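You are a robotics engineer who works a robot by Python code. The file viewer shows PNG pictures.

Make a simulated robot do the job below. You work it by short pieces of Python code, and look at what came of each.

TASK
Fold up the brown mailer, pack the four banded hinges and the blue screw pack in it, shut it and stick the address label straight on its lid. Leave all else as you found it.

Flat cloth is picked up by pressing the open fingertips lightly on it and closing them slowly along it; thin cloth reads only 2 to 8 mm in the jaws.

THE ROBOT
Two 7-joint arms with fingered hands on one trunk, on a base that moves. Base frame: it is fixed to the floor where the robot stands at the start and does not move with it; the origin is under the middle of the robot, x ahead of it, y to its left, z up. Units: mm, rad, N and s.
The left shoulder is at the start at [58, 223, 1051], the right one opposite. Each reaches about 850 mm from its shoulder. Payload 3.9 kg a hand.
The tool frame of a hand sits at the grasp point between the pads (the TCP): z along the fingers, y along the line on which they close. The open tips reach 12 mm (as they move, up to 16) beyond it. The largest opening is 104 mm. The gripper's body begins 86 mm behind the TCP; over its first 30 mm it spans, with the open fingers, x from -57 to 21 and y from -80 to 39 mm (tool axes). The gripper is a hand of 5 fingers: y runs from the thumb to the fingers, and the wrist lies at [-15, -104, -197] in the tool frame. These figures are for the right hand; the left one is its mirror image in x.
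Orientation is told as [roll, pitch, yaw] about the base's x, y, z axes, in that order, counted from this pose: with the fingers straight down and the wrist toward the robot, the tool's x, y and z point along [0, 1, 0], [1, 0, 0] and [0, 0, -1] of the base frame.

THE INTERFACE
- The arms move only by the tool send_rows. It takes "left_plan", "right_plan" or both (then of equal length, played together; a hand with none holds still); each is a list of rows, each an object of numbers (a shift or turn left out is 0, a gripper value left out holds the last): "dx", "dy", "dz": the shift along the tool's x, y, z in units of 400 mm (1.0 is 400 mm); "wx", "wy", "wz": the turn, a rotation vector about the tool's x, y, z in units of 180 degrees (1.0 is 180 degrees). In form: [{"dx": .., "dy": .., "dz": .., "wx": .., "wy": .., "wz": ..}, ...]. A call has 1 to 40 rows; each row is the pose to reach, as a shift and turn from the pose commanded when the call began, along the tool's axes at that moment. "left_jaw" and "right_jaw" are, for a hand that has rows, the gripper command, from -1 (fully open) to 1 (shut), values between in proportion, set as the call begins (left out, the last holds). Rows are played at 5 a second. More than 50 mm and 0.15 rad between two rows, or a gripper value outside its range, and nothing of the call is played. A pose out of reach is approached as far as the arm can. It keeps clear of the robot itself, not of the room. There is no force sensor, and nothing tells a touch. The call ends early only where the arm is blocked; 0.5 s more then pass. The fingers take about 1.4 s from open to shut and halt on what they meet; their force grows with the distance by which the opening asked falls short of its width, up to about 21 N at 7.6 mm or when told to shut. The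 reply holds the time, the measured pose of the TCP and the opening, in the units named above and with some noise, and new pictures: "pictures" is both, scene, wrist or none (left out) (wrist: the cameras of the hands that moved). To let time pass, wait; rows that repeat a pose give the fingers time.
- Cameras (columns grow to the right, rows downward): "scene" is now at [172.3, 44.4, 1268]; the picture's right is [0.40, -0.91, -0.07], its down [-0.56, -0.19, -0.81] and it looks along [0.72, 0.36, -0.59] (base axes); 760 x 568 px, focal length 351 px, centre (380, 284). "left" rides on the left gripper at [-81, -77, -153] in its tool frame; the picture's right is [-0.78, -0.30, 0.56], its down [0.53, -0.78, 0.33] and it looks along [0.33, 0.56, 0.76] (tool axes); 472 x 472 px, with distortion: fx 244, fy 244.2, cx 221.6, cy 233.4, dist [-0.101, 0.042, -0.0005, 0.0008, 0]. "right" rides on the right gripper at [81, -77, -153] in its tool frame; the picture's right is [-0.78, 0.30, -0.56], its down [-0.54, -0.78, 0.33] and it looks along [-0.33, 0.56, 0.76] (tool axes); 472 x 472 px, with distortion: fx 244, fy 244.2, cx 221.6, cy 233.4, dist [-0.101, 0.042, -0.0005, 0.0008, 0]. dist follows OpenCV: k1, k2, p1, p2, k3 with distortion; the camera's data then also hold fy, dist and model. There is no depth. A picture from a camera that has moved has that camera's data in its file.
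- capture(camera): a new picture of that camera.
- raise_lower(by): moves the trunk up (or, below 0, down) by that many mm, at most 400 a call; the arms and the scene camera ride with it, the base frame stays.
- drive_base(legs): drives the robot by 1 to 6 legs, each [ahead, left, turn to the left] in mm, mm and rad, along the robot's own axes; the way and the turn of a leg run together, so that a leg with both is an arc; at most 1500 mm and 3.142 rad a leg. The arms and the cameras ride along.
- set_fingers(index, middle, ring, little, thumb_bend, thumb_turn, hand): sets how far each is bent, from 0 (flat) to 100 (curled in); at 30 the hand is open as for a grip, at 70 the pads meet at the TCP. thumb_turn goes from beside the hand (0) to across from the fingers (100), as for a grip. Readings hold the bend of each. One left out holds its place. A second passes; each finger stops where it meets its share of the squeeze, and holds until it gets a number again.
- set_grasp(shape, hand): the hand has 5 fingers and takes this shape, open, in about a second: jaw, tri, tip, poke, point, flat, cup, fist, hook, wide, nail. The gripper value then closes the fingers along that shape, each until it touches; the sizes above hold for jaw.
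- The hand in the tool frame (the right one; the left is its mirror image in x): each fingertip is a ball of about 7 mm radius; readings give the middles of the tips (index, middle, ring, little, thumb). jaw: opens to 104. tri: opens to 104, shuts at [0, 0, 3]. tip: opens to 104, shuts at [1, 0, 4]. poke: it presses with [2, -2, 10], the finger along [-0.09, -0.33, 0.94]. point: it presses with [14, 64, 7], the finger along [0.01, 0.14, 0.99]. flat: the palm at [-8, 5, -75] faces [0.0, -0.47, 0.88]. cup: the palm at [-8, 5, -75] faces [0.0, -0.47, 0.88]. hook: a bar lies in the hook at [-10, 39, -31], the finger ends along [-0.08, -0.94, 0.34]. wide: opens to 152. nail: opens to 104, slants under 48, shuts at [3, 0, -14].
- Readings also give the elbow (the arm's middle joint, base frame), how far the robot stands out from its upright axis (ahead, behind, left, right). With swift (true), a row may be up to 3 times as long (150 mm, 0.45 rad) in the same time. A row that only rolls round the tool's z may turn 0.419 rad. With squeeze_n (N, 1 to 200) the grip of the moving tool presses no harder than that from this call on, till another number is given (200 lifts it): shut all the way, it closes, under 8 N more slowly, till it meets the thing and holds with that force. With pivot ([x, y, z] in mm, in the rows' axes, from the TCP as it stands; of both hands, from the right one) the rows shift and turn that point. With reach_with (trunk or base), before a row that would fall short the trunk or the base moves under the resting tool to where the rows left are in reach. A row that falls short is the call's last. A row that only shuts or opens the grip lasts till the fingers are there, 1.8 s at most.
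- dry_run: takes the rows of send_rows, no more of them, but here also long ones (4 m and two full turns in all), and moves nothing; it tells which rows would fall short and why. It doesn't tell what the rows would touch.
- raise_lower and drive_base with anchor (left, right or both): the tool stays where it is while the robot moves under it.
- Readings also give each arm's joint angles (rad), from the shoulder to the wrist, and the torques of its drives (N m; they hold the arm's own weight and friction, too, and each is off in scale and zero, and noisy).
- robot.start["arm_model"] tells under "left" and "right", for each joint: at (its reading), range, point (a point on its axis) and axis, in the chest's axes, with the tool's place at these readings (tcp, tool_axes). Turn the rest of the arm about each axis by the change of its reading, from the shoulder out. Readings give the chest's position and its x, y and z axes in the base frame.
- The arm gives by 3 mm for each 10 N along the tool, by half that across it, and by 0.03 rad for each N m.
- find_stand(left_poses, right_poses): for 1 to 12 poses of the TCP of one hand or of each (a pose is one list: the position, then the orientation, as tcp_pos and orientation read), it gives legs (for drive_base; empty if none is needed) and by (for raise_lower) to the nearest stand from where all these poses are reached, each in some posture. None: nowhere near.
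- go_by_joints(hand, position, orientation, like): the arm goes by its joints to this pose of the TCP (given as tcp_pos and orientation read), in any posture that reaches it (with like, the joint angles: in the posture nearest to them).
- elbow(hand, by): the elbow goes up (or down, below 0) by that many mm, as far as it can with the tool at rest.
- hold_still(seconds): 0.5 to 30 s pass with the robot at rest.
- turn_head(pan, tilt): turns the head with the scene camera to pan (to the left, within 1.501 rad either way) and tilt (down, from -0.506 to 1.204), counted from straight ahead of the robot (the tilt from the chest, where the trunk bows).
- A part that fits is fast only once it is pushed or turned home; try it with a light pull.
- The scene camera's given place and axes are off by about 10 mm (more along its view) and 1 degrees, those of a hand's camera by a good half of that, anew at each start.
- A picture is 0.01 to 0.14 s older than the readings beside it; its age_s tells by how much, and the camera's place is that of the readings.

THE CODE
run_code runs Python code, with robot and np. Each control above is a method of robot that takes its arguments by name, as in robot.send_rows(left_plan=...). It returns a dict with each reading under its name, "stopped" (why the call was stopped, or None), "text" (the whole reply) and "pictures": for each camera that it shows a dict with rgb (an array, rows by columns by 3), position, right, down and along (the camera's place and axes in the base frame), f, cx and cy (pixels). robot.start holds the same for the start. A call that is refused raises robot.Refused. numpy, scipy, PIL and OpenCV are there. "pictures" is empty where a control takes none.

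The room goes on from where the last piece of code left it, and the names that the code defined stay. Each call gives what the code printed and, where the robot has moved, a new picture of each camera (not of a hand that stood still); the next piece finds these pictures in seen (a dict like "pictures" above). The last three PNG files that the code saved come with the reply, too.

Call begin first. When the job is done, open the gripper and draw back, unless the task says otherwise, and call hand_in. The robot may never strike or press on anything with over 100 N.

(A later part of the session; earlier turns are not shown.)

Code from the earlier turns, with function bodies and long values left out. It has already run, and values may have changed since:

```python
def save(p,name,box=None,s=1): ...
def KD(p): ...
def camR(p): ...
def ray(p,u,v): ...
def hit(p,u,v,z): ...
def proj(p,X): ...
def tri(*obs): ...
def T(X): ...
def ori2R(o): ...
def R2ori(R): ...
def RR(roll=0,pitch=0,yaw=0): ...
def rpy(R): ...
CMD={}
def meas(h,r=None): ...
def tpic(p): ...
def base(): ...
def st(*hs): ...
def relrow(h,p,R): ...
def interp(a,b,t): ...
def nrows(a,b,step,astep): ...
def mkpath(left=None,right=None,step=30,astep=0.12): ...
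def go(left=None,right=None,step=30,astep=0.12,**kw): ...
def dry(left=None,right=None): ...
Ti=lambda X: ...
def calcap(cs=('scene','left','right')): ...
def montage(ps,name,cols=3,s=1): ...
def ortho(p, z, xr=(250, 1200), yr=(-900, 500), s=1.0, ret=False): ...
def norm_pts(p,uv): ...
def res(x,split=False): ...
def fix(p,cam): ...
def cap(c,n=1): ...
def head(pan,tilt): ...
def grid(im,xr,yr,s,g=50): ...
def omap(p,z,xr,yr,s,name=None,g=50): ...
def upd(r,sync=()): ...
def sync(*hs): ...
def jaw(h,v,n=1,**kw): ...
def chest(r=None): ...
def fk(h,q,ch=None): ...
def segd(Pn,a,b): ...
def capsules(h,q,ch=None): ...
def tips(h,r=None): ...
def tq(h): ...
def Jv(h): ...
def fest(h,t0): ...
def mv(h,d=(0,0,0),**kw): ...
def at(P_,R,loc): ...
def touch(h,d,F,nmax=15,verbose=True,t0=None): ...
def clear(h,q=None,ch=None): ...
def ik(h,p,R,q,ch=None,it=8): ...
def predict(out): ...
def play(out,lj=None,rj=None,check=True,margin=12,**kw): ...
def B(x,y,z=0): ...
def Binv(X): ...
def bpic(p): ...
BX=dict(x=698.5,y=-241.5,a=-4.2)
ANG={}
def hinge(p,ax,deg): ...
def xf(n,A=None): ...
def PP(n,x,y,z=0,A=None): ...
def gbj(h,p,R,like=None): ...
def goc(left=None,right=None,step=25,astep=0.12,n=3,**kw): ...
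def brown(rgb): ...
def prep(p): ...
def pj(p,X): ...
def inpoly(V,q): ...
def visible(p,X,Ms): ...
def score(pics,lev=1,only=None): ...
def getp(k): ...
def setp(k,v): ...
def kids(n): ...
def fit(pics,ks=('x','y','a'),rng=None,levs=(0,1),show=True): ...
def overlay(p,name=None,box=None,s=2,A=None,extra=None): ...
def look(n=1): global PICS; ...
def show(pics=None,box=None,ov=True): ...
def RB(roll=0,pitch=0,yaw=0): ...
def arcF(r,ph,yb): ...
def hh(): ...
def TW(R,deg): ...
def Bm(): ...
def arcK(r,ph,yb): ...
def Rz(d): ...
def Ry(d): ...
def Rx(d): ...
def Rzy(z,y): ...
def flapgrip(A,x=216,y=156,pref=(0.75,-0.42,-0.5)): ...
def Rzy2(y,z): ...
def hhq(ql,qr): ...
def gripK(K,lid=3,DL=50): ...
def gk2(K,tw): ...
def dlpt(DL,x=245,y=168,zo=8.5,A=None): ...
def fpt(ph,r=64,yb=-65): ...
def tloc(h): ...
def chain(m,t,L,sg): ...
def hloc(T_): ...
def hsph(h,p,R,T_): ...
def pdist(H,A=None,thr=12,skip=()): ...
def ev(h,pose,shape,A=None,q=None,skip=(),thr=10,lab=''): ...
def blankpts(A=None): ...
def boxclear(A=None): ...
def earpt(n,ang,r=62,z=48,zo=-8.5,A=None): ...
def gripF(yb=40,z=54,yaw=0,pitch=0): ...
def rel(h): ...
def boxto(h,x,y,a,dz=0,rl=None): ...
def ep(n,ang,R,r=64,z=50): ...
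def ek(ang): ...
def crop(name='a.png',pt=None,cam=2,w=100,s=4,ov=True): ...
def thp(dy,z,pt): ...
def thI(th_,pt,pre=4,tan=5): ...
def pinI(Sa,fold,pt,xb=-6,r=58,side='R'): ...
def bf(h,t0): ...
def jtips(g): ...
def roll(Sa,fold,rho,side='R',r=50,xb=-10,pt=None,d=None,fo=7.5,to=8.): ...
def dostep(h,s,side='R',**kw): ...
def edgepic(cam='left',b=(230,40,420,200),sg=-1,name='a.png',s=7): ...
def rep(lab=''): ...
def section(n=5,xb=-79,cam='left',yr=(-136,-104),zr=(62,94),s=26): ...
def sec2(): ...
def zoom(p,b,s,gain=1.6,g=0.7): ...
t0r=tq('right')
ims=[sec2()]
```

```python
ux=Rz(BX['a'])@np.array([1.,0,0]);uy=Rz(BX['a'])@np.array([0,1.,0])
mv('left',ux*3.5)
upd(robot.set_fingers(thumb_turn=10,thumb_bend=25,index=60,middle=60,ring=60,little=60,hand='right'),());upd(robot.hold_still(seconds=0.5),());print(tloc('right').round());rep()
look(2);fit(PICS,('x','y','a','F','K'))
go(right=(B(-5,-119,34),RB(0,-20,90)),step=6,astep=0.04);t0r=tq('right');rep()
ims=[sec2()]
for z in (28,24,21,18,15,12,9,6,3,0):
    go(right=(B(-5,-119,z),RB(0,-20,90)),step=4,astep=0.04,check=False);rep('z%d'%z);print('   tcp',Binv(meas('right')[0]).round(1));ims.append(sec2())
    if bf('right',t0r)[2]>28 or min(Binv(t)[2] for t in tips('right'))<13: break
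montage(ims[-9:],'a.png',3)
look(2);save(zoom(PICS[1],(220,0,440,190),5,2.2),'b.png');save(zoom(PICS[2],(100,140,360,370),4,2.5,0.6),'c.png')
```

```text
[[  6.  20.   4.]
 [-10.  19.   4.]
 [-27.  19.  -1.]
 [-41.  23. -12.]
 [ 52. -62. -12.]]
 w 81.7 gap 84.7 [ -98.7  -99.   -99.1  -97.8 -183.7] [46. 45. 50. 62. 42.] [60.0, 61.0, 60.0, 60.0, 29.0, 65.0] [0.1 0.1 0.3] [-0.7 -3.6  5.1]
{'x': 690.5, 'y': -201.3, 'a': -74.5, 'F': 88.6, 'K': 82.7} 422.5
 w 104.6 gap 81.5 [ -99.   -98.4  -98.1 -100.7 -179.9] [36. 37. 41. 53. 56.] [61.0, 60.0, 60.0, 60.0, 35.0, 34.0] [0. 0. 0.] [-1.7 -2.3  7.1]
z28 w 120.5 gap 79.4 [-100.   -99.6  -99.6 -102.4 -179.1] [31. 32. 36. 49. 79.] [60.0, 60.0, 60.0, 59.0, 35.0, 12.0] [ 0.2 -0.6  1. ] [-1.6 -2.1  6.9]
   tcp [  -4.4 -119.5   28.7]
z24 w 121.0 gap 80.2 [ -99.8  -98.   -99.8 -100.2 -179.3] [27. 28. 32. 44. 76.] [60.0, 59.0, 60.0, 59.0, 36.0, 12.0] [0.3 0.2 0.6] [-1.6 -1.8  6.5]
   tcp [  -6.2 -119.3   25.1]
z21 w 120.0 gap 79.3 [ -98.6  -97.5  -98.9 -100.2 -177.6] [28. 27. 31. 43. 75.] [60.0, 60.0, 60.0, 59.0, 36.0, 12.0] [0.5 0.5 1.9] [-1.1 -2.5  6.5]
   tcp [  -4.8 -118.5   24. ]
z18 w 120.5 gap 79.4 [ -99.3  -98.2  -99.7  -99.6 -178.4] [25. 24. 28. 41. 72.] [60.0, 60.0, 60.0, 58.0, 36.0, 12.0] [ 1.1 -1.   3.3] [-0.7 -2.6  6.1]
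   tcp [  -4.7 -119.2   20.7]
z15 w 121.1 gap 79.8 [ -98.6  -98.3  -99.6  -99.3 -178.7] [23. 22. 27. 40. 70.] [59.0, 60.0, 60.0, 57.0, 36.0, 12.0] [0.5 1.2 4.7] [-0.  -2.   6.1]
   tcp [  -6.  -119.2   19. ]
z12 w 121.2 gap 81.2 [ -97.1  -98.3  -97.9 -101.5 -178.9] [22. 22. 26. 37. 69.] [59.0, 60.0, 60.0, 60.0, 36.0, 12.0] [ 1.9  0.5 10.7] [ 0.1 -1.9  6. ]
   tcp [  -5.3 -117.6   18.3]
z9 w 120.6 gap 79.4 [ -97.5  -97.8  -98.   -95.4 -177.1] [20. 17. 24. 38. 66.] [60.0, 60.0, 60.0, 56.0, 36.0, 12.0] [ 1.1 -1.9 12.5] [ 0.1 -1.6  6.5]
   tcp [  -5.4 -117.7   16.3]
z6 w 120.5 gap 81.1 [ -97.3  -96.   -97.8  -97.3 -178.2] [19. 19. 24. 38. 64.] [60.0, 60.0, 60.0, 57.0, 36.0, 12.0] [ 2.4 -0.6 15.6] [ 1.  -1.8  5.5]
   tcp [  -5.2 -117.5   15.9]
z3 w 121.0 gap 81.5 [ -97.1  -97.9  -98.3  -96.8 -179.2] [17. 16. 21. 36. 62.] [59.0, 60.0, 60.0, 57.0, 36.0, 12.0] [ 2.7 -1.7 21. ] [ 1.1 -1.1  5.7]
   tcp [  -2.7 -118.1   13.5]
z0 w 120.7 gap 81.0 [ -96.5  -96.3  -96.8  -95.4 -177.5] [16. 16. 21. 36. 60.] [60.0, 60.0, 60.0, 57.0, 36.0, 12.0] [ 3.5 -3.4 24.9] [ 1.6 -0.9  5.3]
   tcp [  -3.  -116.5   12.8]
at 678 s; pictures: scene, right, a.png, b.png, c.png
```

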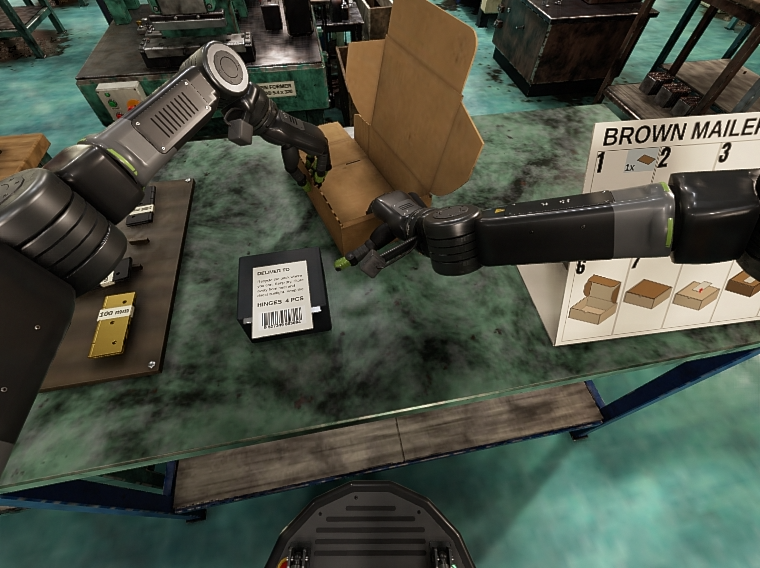

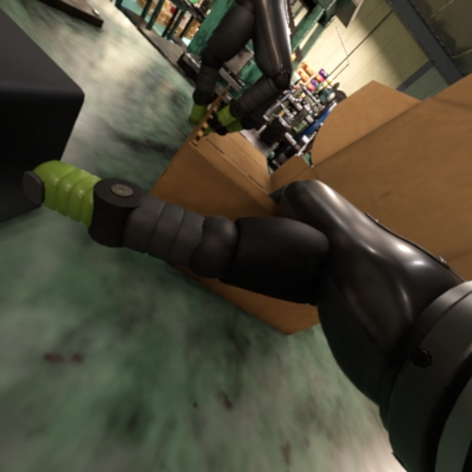

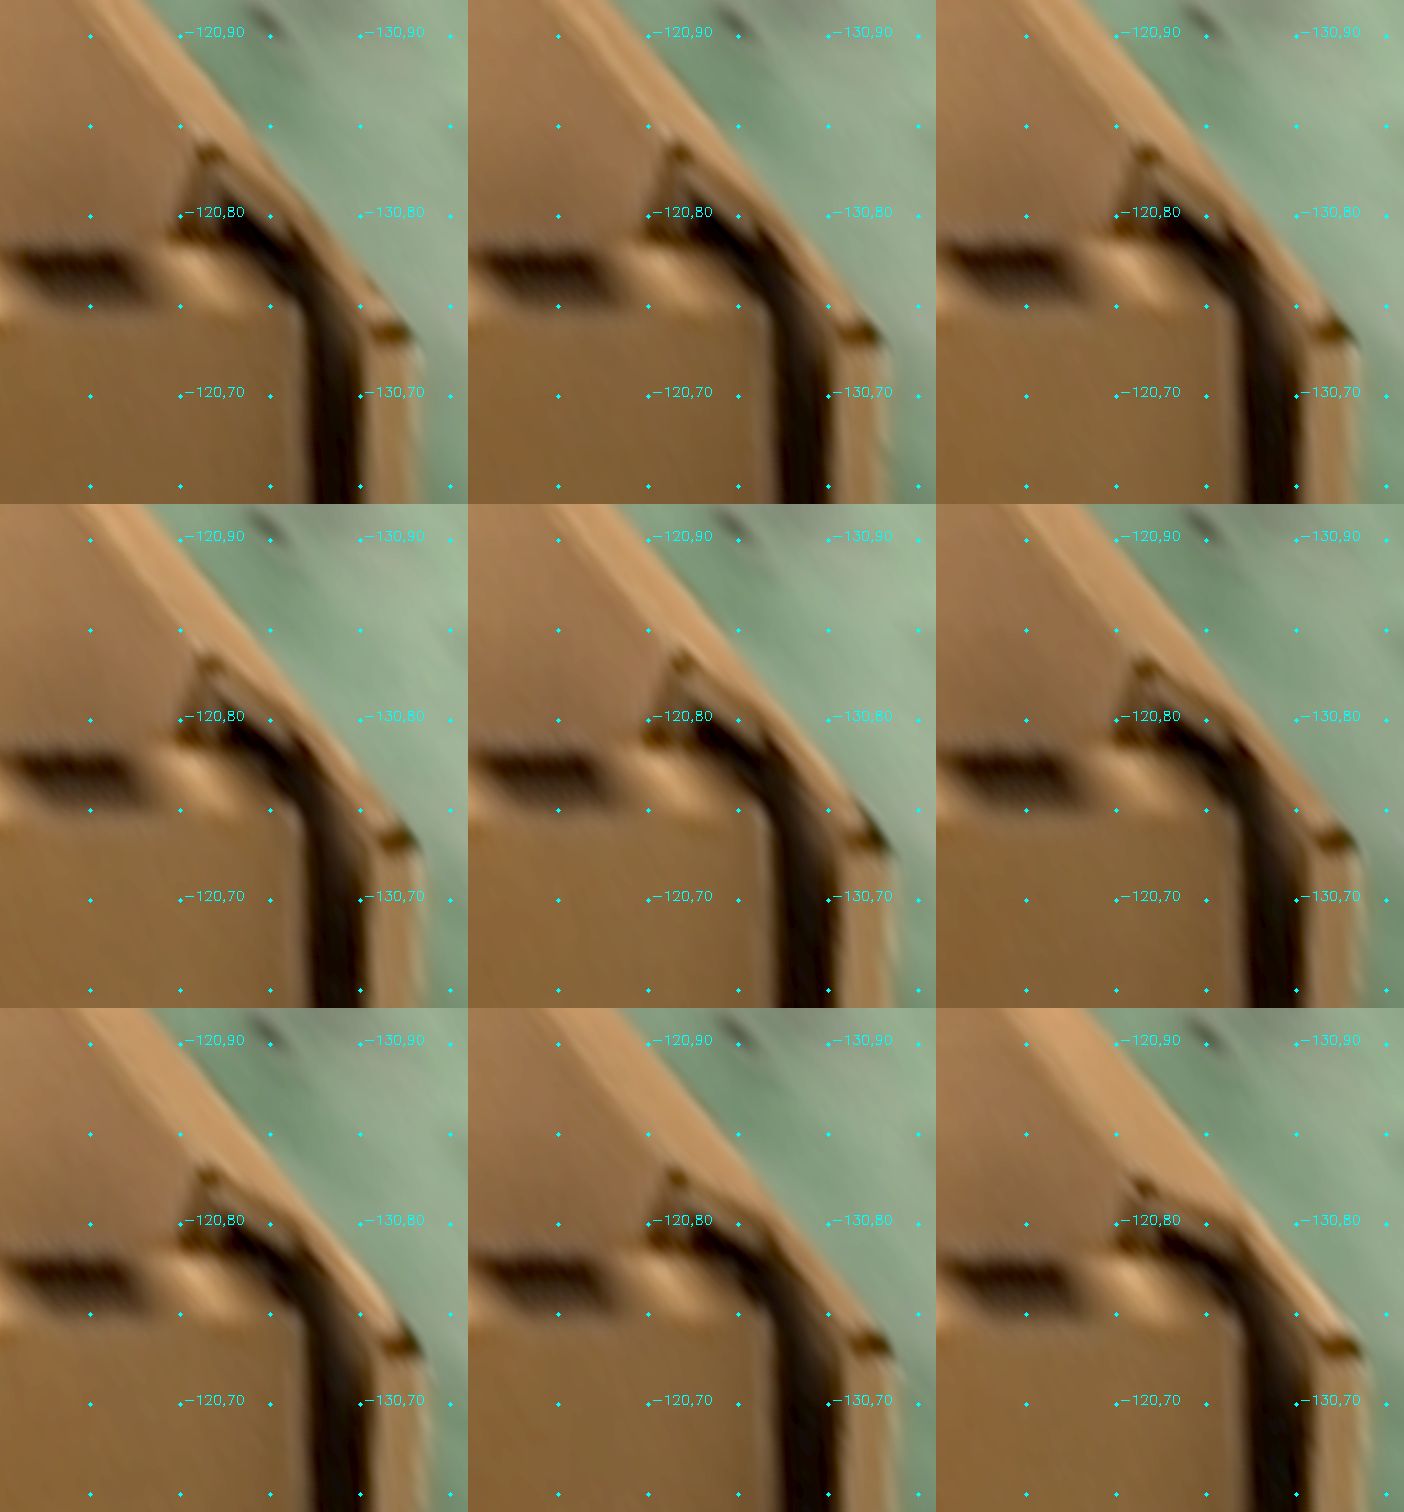

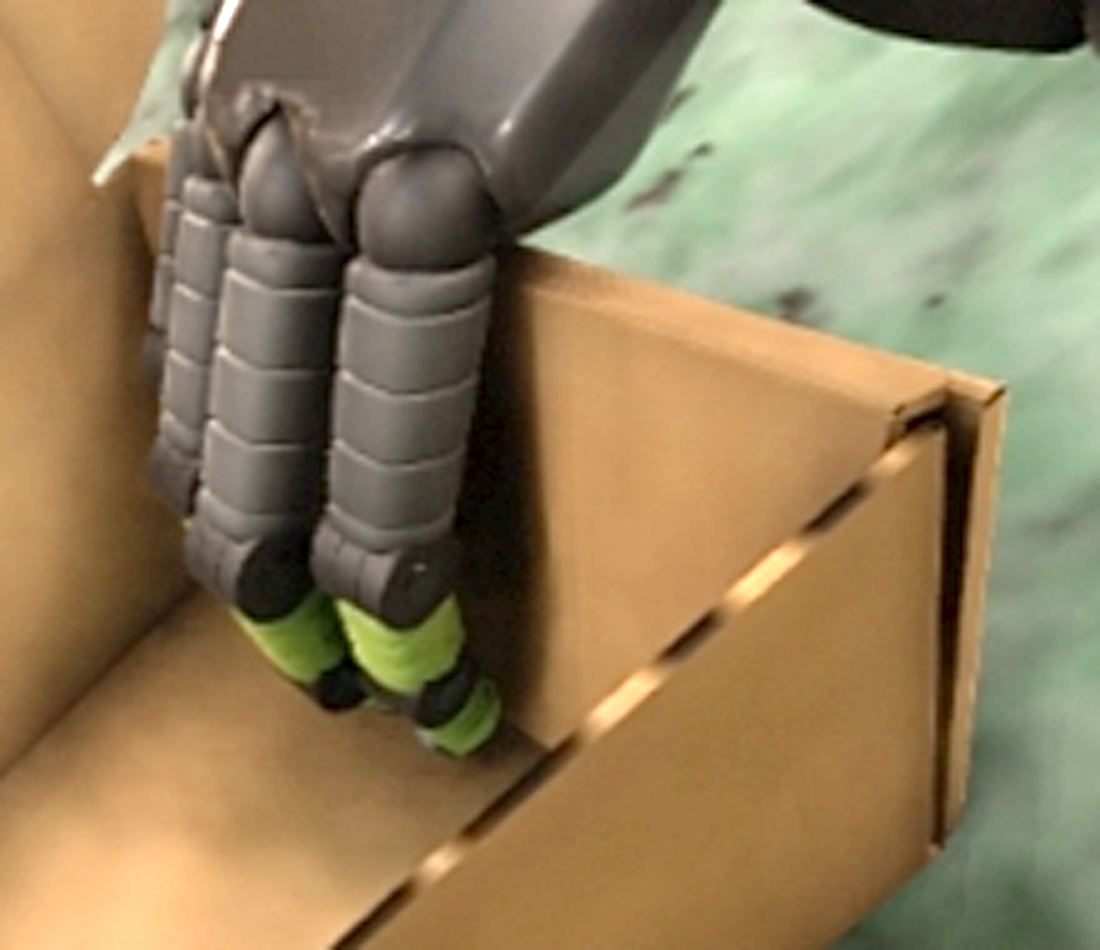

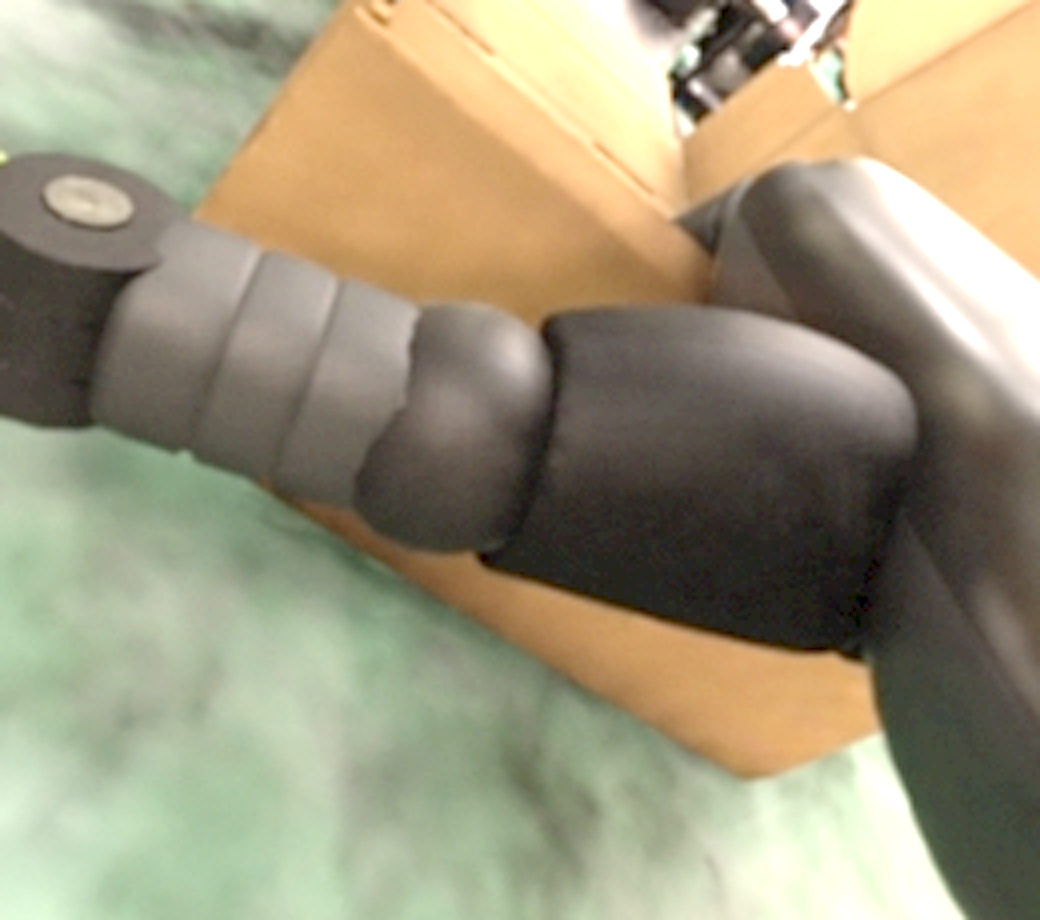

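```python
ims=[]
for z in (-3,-6,-9,-12):
    go(right=(B(-5,-119.5,z),RB(0,-20,90)),step=4,astep=0.04,check=False);rep('z%d'%z);print('   tcp',Binv(meas('right')[0]).round(1),clear('right'));ims.append(sec2())
    if bf('right',t0r)[2]>40 or min(Binv(t)[2] for t in tips('right'))<11: break
go(right=(B(-5,-119,25),RB(0,-20,90)),step=8,astep=0.04,check=False);rep('up');ims.append(sec2())
montage(ims,'a.png',3)
```

```text
z-3 w 120.6 gap 80.1 [ -95.7  -95.6  -96.1  -94.7 -175.9] [14. 14. 19. 34. 58.] [60.0, 60.0, 60.0, 56.0, 36.0, 12.0] [ 5.1 -3.9 27. ] [ 0.9 -1.   5.7]
   tcp [  -4.3 -115.8   10.9] [36 49 50]
z-6 w 120.6 gap 80.4 [ -96.1  -95.9  -96.3  -94.8 -176.5] [13. 13. 18. 33. 57.] [60.0, 60.0, 60.0, 56.0, 36.0, 12.0] [ 4.3 -2.3 28.5] [ 1.1 -0.6  5.9]
   tcp [  -4.  -116.1   10. ] [35 48 48]
z-9 w 120.2 gap 80.5 [ -94.3  -94.1  -94.5  -93.1 -174.8] [12. 12. 18. 32. 56.] [60.0, 60.0, 60.0, 56.0, 36.0, 12.0] [ 5.  -3.9 33.2] [ 1.  -0.6  5.6]
   tcp [  -2.8 -114.3    9.4] [34 47 48]
z-12 w 120.3 gap 80.7 [ -93.7  -93.6  -94.   -92.7 -174.5] [12. 12. 18. 32. 56.] [60.0, 60.0, 60.0, 57.0, 36.0, 12.0] [ 5.1 -4.9 37. ] [1.7 0.  4.2]
   tcp [  -2.9 -113.7    9.3] [35 47 48]
up w 120.8 gap 79.0 [ -97.7  -97.2  -97.8  -99.9 -176.6] [29. 28. 33. 46. 77.] [61.0, 60.0, 60.0, 60.0, 36.0, 12.0] [-0.1  0.2 -0.4] [ 1.  -2.6  5.2]
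at 684 s; pictures: scene, right, a.png
```

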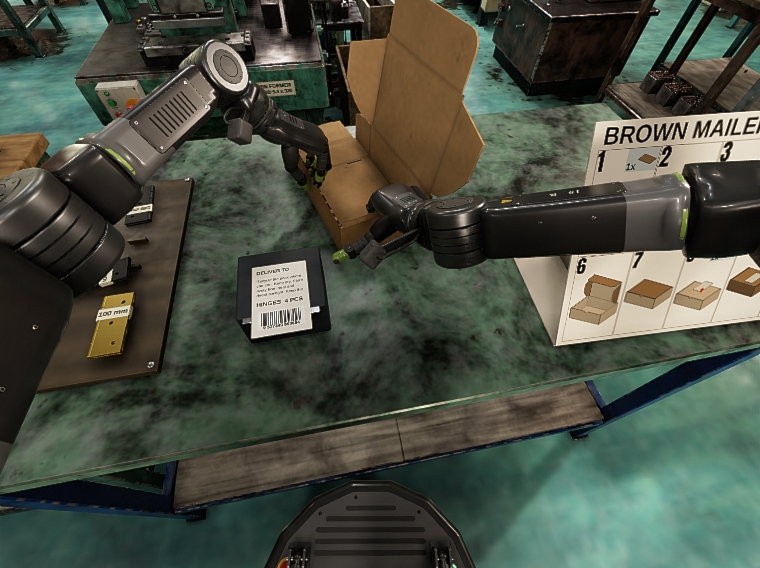

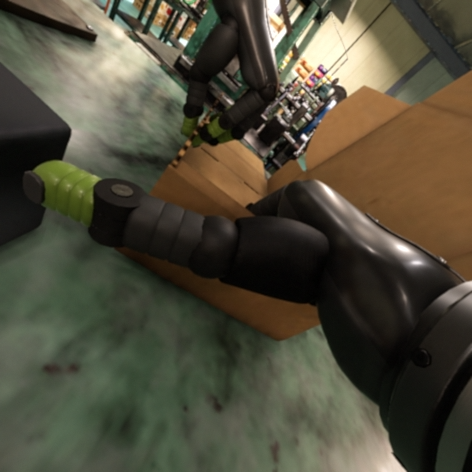

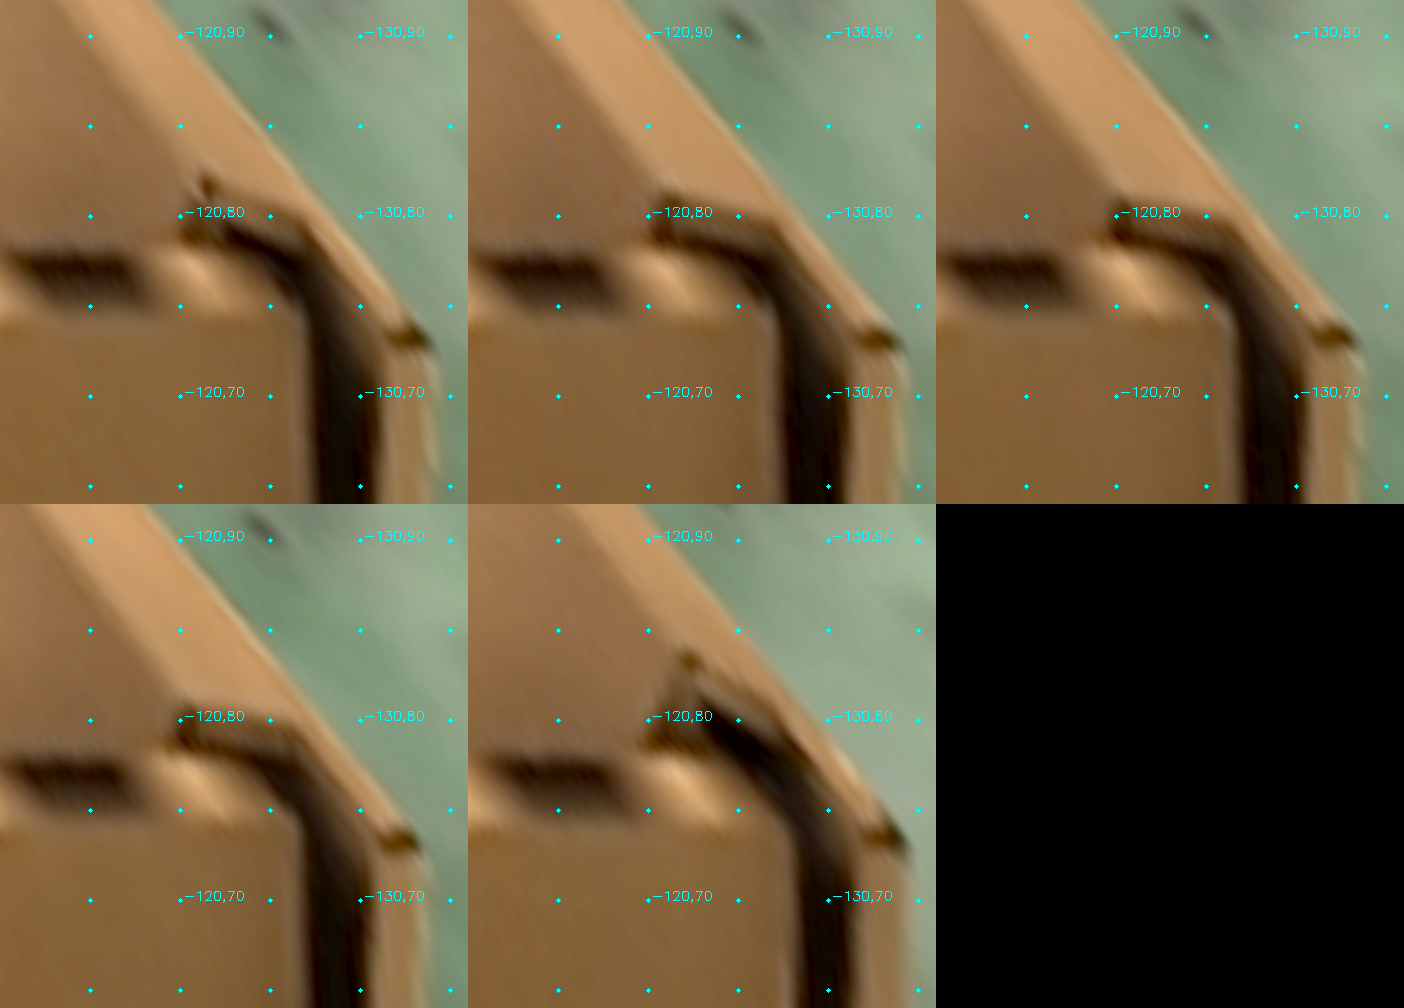

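```python
def sf(v,h='right',**kw): upd(robot.set_fingers(index=v,middle=v,ring=v,little=v,hand=h,**kw),())
go(right=(B(-5,-120,18),RB(0,-20,90)),step=8,astep=0.04,check=False);rep('touch')
ims=[]
for v in (65,69,72):
    sf(v);rep('f%d'%v);ims.append(sec2())
montage(ims,'a.png',3)
look(2);fit(PICS,('x','y','a','F','K'));edgepic(name='b.png',s=6)
```

```text
touch w 121.3 gap 80.0 [ -97.   -98.5  -99.1 -101.1 -178.2] [21. 21. 26. 39. 69.] [59.0, 60.0, 60.0, 60.0, 36.0, 12.0] [ 0.6 -0.6  0.9] [ 0.4 -2.4  6. ]
f65 w 118.1 gap 73.6 [-104.4 -104.  -106.3 -106.2 -178.5] [19. 19. 23. 36. 69.] [65.0, 65.0, 65.0, 64.0, 36.0, 12.0] [-1.1  1.8 -0. ] [ 1.1 -3.2  6. ]
f69 w 118.2 gap 70.7 [-105.  -108.5 -109.9 -108.3 -178.5] [19. 18. 21. 34. 69.] [65.0, 68.0, 69.0, 64.0, 36.0, 12.0] [-0.3  2.   1.6] [ 1.  -3.8  5.5]
f72 w 112.3 gap 63.3 [-114.5 -112.9 -115.  -118.8 -177.5] [20. 20. 22. 34. 70.] [72.0, 71.0, 72.0, 72.0, 36.0, 12.0] [-0.8  3.6  1. ] [ 1.3 -4.9  5.3]
{'x': 685.9, 'y': -204.2, 'a': -76.5, 'F': 88.6, 'K': 82.8} 416.4
at 689 s; pictures: scene, right, a.png, b.png
```

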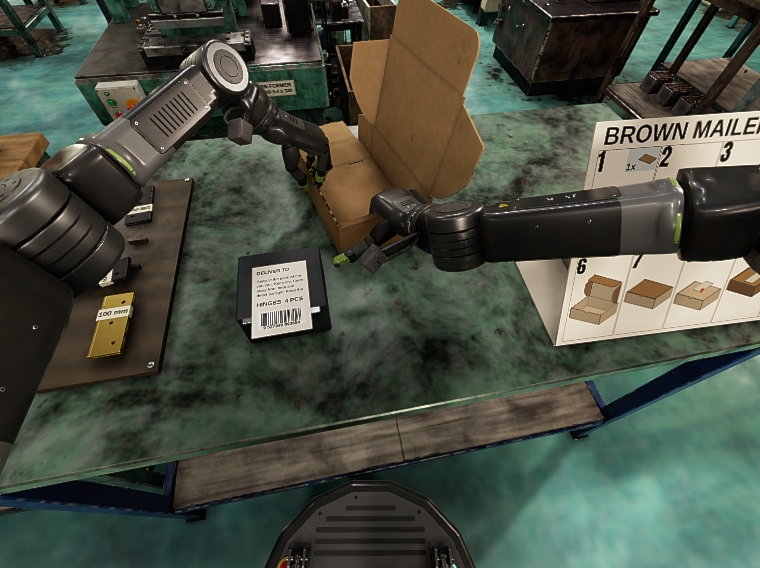

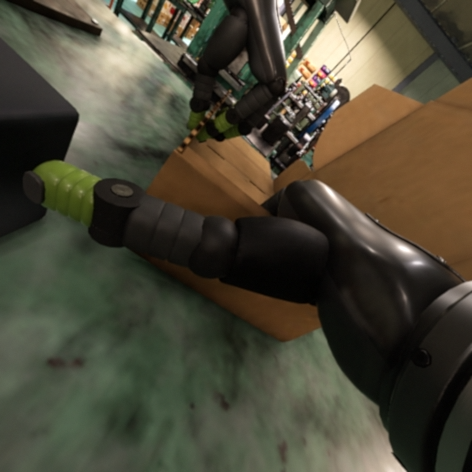

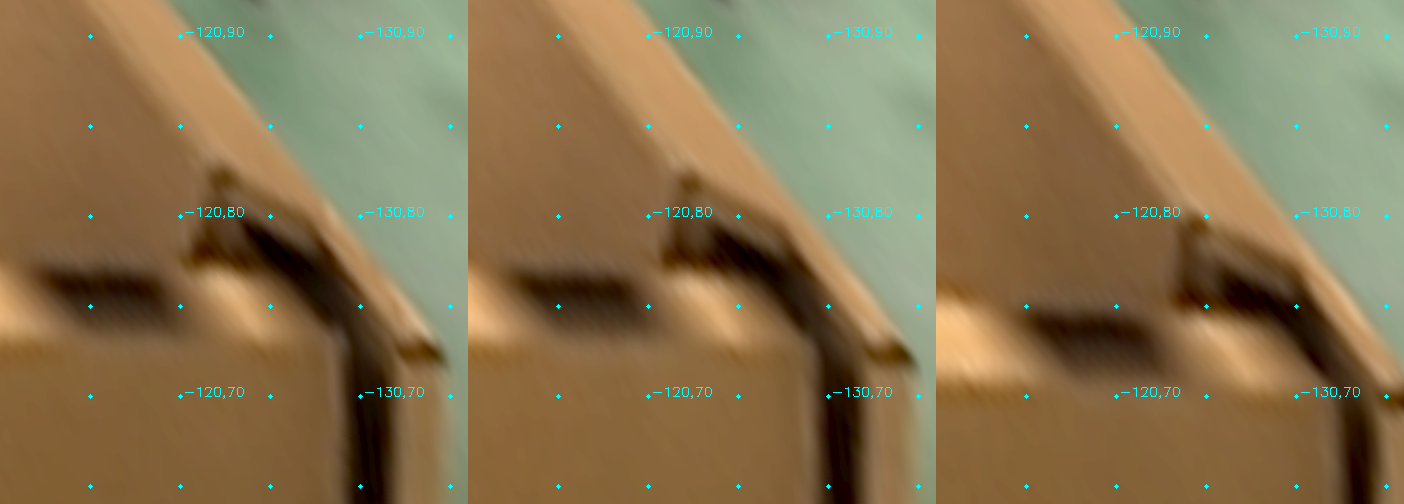

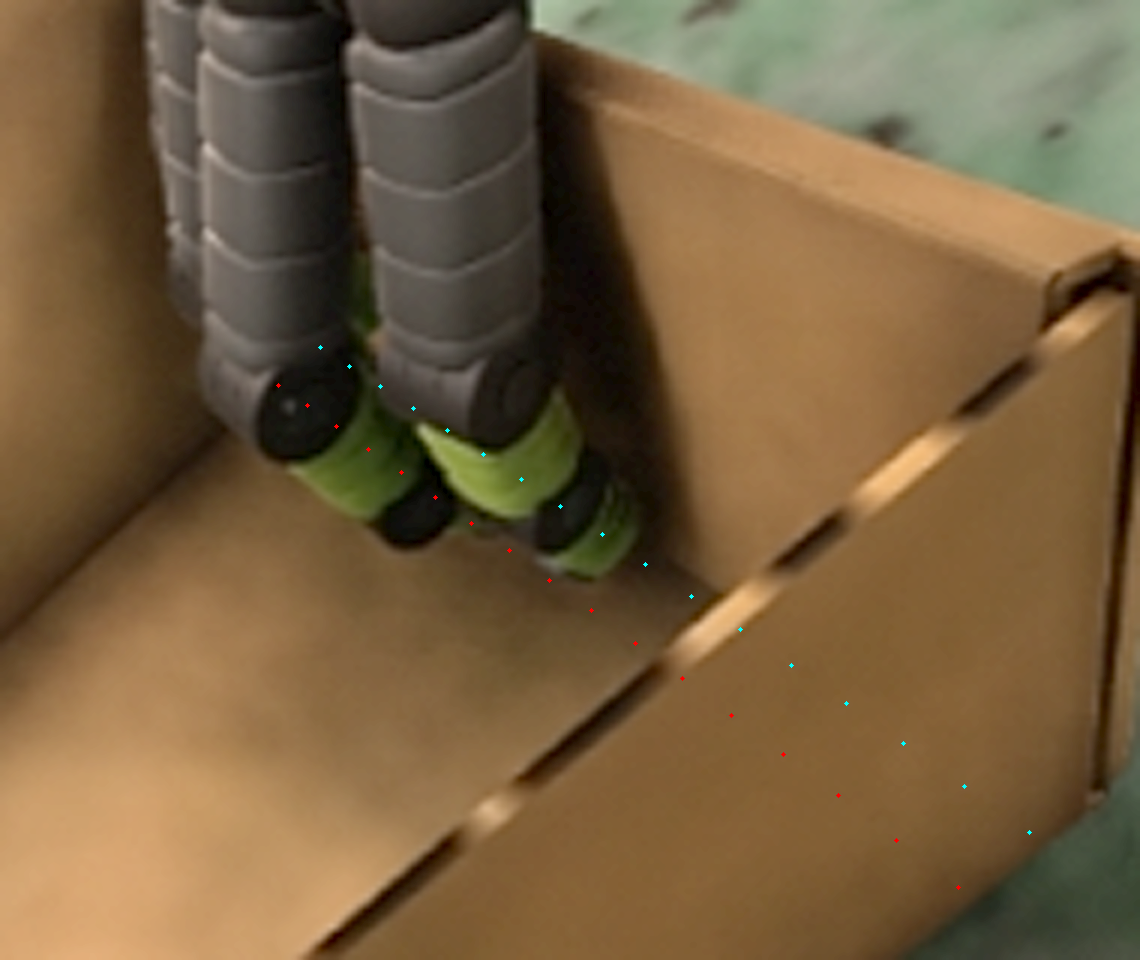

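```python
uy=Rz(BX['a'])@np.array([0,1.,0]);ims=[sec2()];t0r=tq('right')
for i in range(8):
    mv('right',np.array([0,0,-3.5])-uy*0.5,check=False);rep('d%d'%i);print('   tcp',Binv(meas('right')[0]).round(1));ims.append(sec2())
    if bf('right',t0r)[2]>38 or min(Binv(t)[2] for t in tips('right'))<11: break
montage(ims,'a.png',3);edgepic(name='b.png',s=5)
```

```text
d0 w 112.4 gap 67.5 [-110.8 -110.5 -110.1 -113.1 -178. ] [19. 20. 22. 34. 69.] [72.0, 72.0, 72.0, 72.0, 36.0, 12.0] [0.1 1.4 3.3] [ 2.  -4.3  5.5]
   tcp [  -4.1 -113.8   18.8]
d1 w 112.3 gap 67.2 [-111.  -110.7 -110.3 -113.3 -177.8] [17. 18. 20. 32. 66.] [72.0, 72.0, 72.0, 72.0, 36.0, 12.0] [ 1.  -1.3  8.5] [ 2.3 -4.2  5.5]
   tcp [  -3.6 -114.    16.2]
d2 w 112.3 gap 67.2 [-109.5 -109.1 -108.7 -113.  -176.3] [16. 17. 19. 31. 65.] [72.0, 72.0, 72.0, 73.0, 36.0, 12.0] [ 2.2 -1.5 11.8] [ 1.8 -3.8  6. ]
   tcp [  -4.4 -112.5   15.1]
d3 w 112.7 gap 67.1 [-111.7 -109.8 -109.3 -113.9 -177.4] [13. 15. 16. 29. 63.] [72.0, 72.0, 72.0, 73.0, 36.0, 12.0] [ 1.1  0.1 12.7] [ 2.9 -3.9  5.1]
   tcp [  -4.7 -113.1   12.9]
d4 w 112.1 gap 67.0 [-110.9 -108.9 -108.4 -113.2 -176.4] [12. 14. 16. 29. 62.] [72.0, 72.0, 72.0, 73.0, 36.0, 12.0] [ 3.2 -4.8 22.7] [ 2.1 -3.7  5.3]
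   tcp [  -2.5 -112.2   12.3]
d5 w 113.1 gap 68.8 [-112.6 -111.2 -110.6 -115.2 -180.2] [11. 13. 15. 27. 62.] [72.0, 72.0, 72.0, 73.0, 36.0, 12.0] [ 0.4 -2.3 26.1] [ 3.8 -2.8  4.9]
   tcp [  -3.2 -114.6   11.7]
at 693 s; pictures: scene, right, a.png, b.png
```

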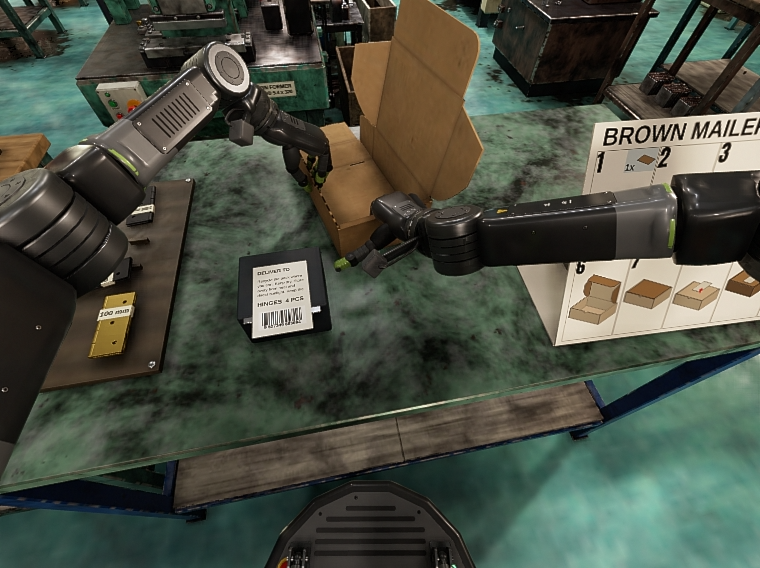

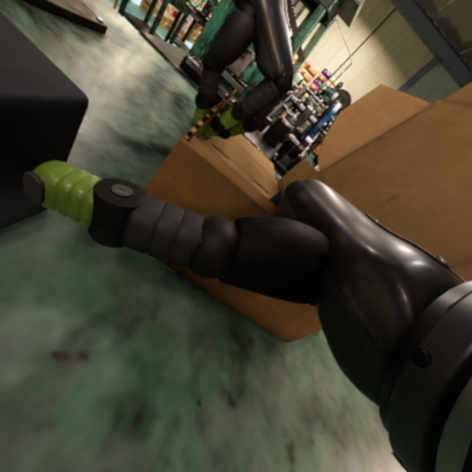

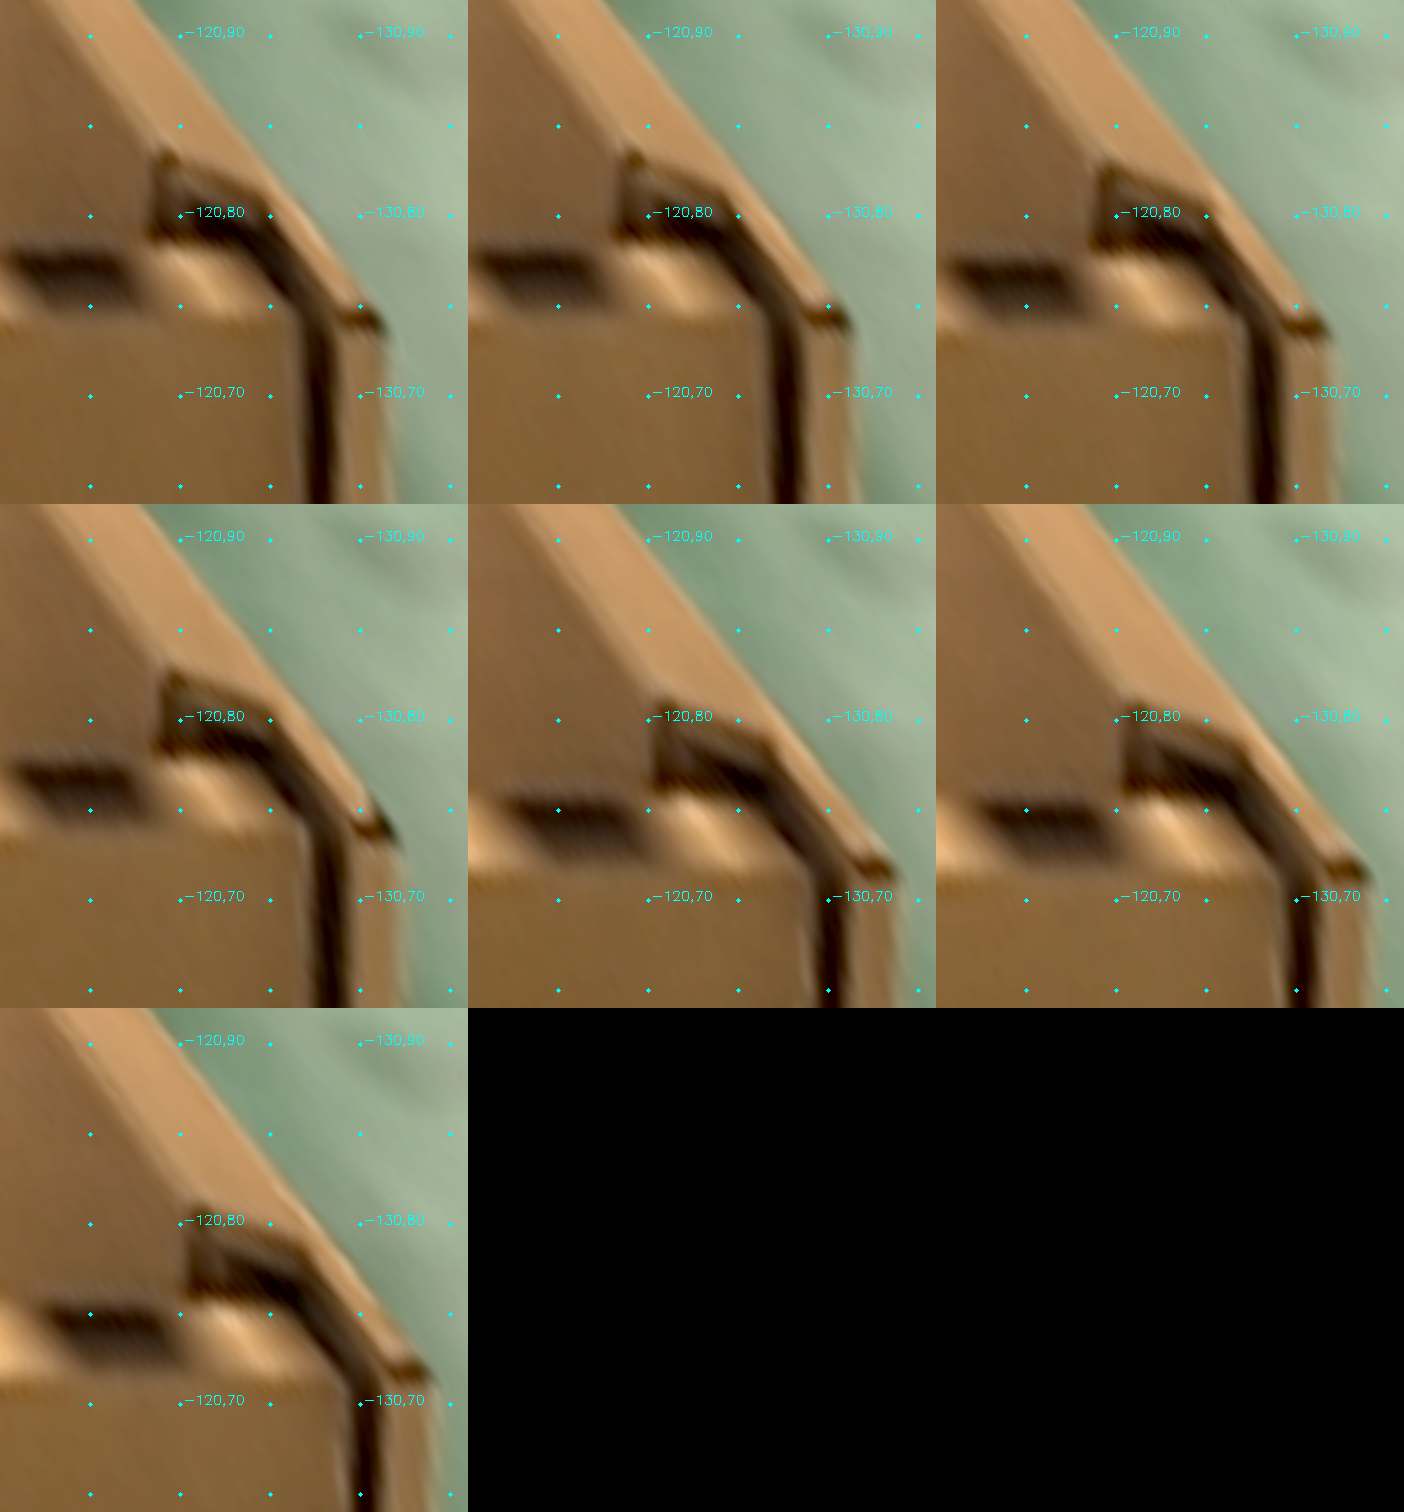

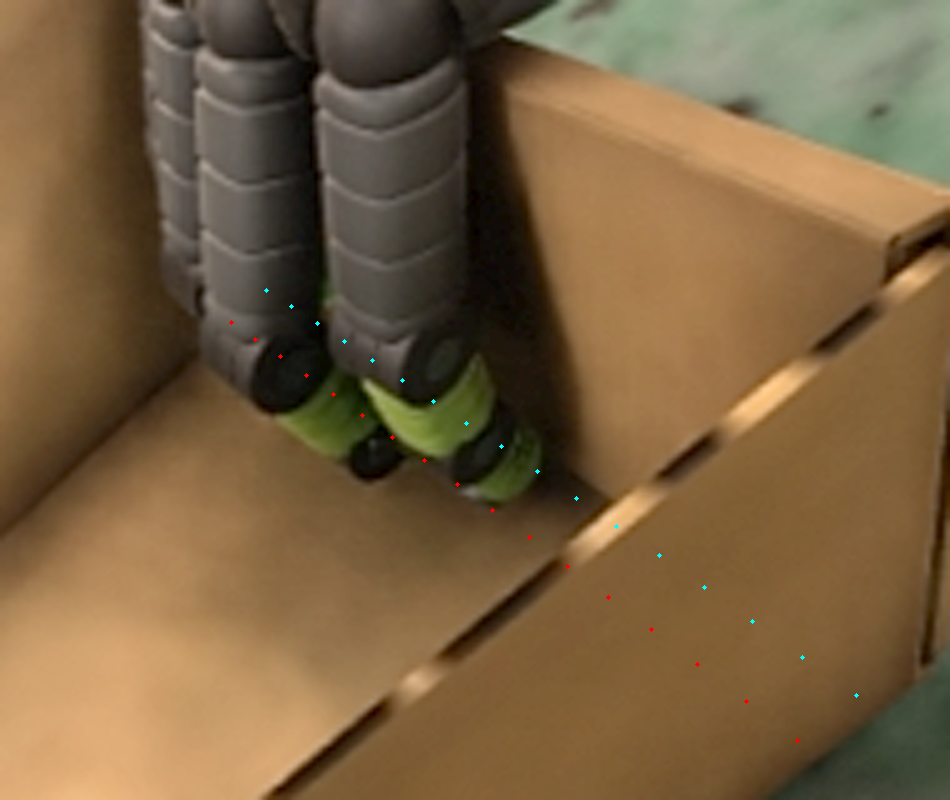

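```python
sf(52);rep('open');ims=[sec2()];edgepic(name='b.png',s=5)
for i in range(4):
    mv('right',np.array([0,0,-3.5])-uy*0.5,check=False);rep('d%d'%i);print('   tcp',Binv(meas('right')[0]).round(1));ims.append(sec2())
    if bf('right',t0r)[2]>40 or min(Binv(t)[2] for t in tips('right'))<11: break
go(right=(B(-5,-116,35),RB(0,-20,90)),step=6,astep=0.04,check=False);rep('up');ims.append(sec2())
montage(ims,'a.png',3);edgepic(name='c.png',s=5)
```

```text
open w 122.6 gap 90.1 [ -93.   -85.8  -86.2  -84.2 -178.5] [13. 14. 18. 33. 58.] [58.0, 52.0, 53.0, 49.0, 36.0, 12.0] [ 1.1 -4.4 17.7] [ 2.5 -3.1  4.4]
d0 w 130.4 gap 97.7 [ -81.3  -83.5  -84.4  -89.4 -180.8] [17. 14. 19. 29. 56.] [48.0, 52.0, 52.0, 54.0, 35.0, 13.0] [ 1.8 -7.  24.8] [ 2.6 -3.4  4.7]
   tcp [  -2.7 -115.3    7.3]
d1 w 125.4 gap 96.0 [ -86.5  -83.2  -84.2  -88.7 -180.6] [15. 16. 20. 32. 57.] [53.0, 52.0, 52.0, 54.0, 35.0, 13.0] [ 1.3 -6.3 28.5] [ 2.2 -2.7  4.7]
   tcp [  -3.5 -115.     8.4]
d2 w 127.9 gap 95.6 [ -85.3  -83.   -83.9  -91.3 -179.6] [17. 16. 20. 30. 57.] [52.0, 52.0, 52.0, 56.0, 35.0, 13.0] [ 2.3 -9.5 37.4] [ 2.6 -2.8  4.9]
   tcp [  -3.7 -114.8    8.2]
d3 w 128.2 gap 96.1 [ -84.7  -82.9  -83.8  -91.3 -179.9] [18. 16. 20. 30. 57.] [52.0, 51.0, 52.0, 56.0, 35.0, 13.0] [  2.6 -10.   42. ] [ 1.9 -2.1  4.9]
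   tcp [  -4.  -114.7    8.1]
up w 125.6 gap 88.8 [ -87.2  -84.7  -86.4  -92.1 -174.9] [42. 43. 47. 58. 87.] [53.0, 52.0, 52.0, 52.0, 35.0, 13.0] [ 1.1 -3.9 -1.3] [ 0.9 -2.4  5. ]
at 699 s; pictures: scene, right, b.png, a.png, c.png
```

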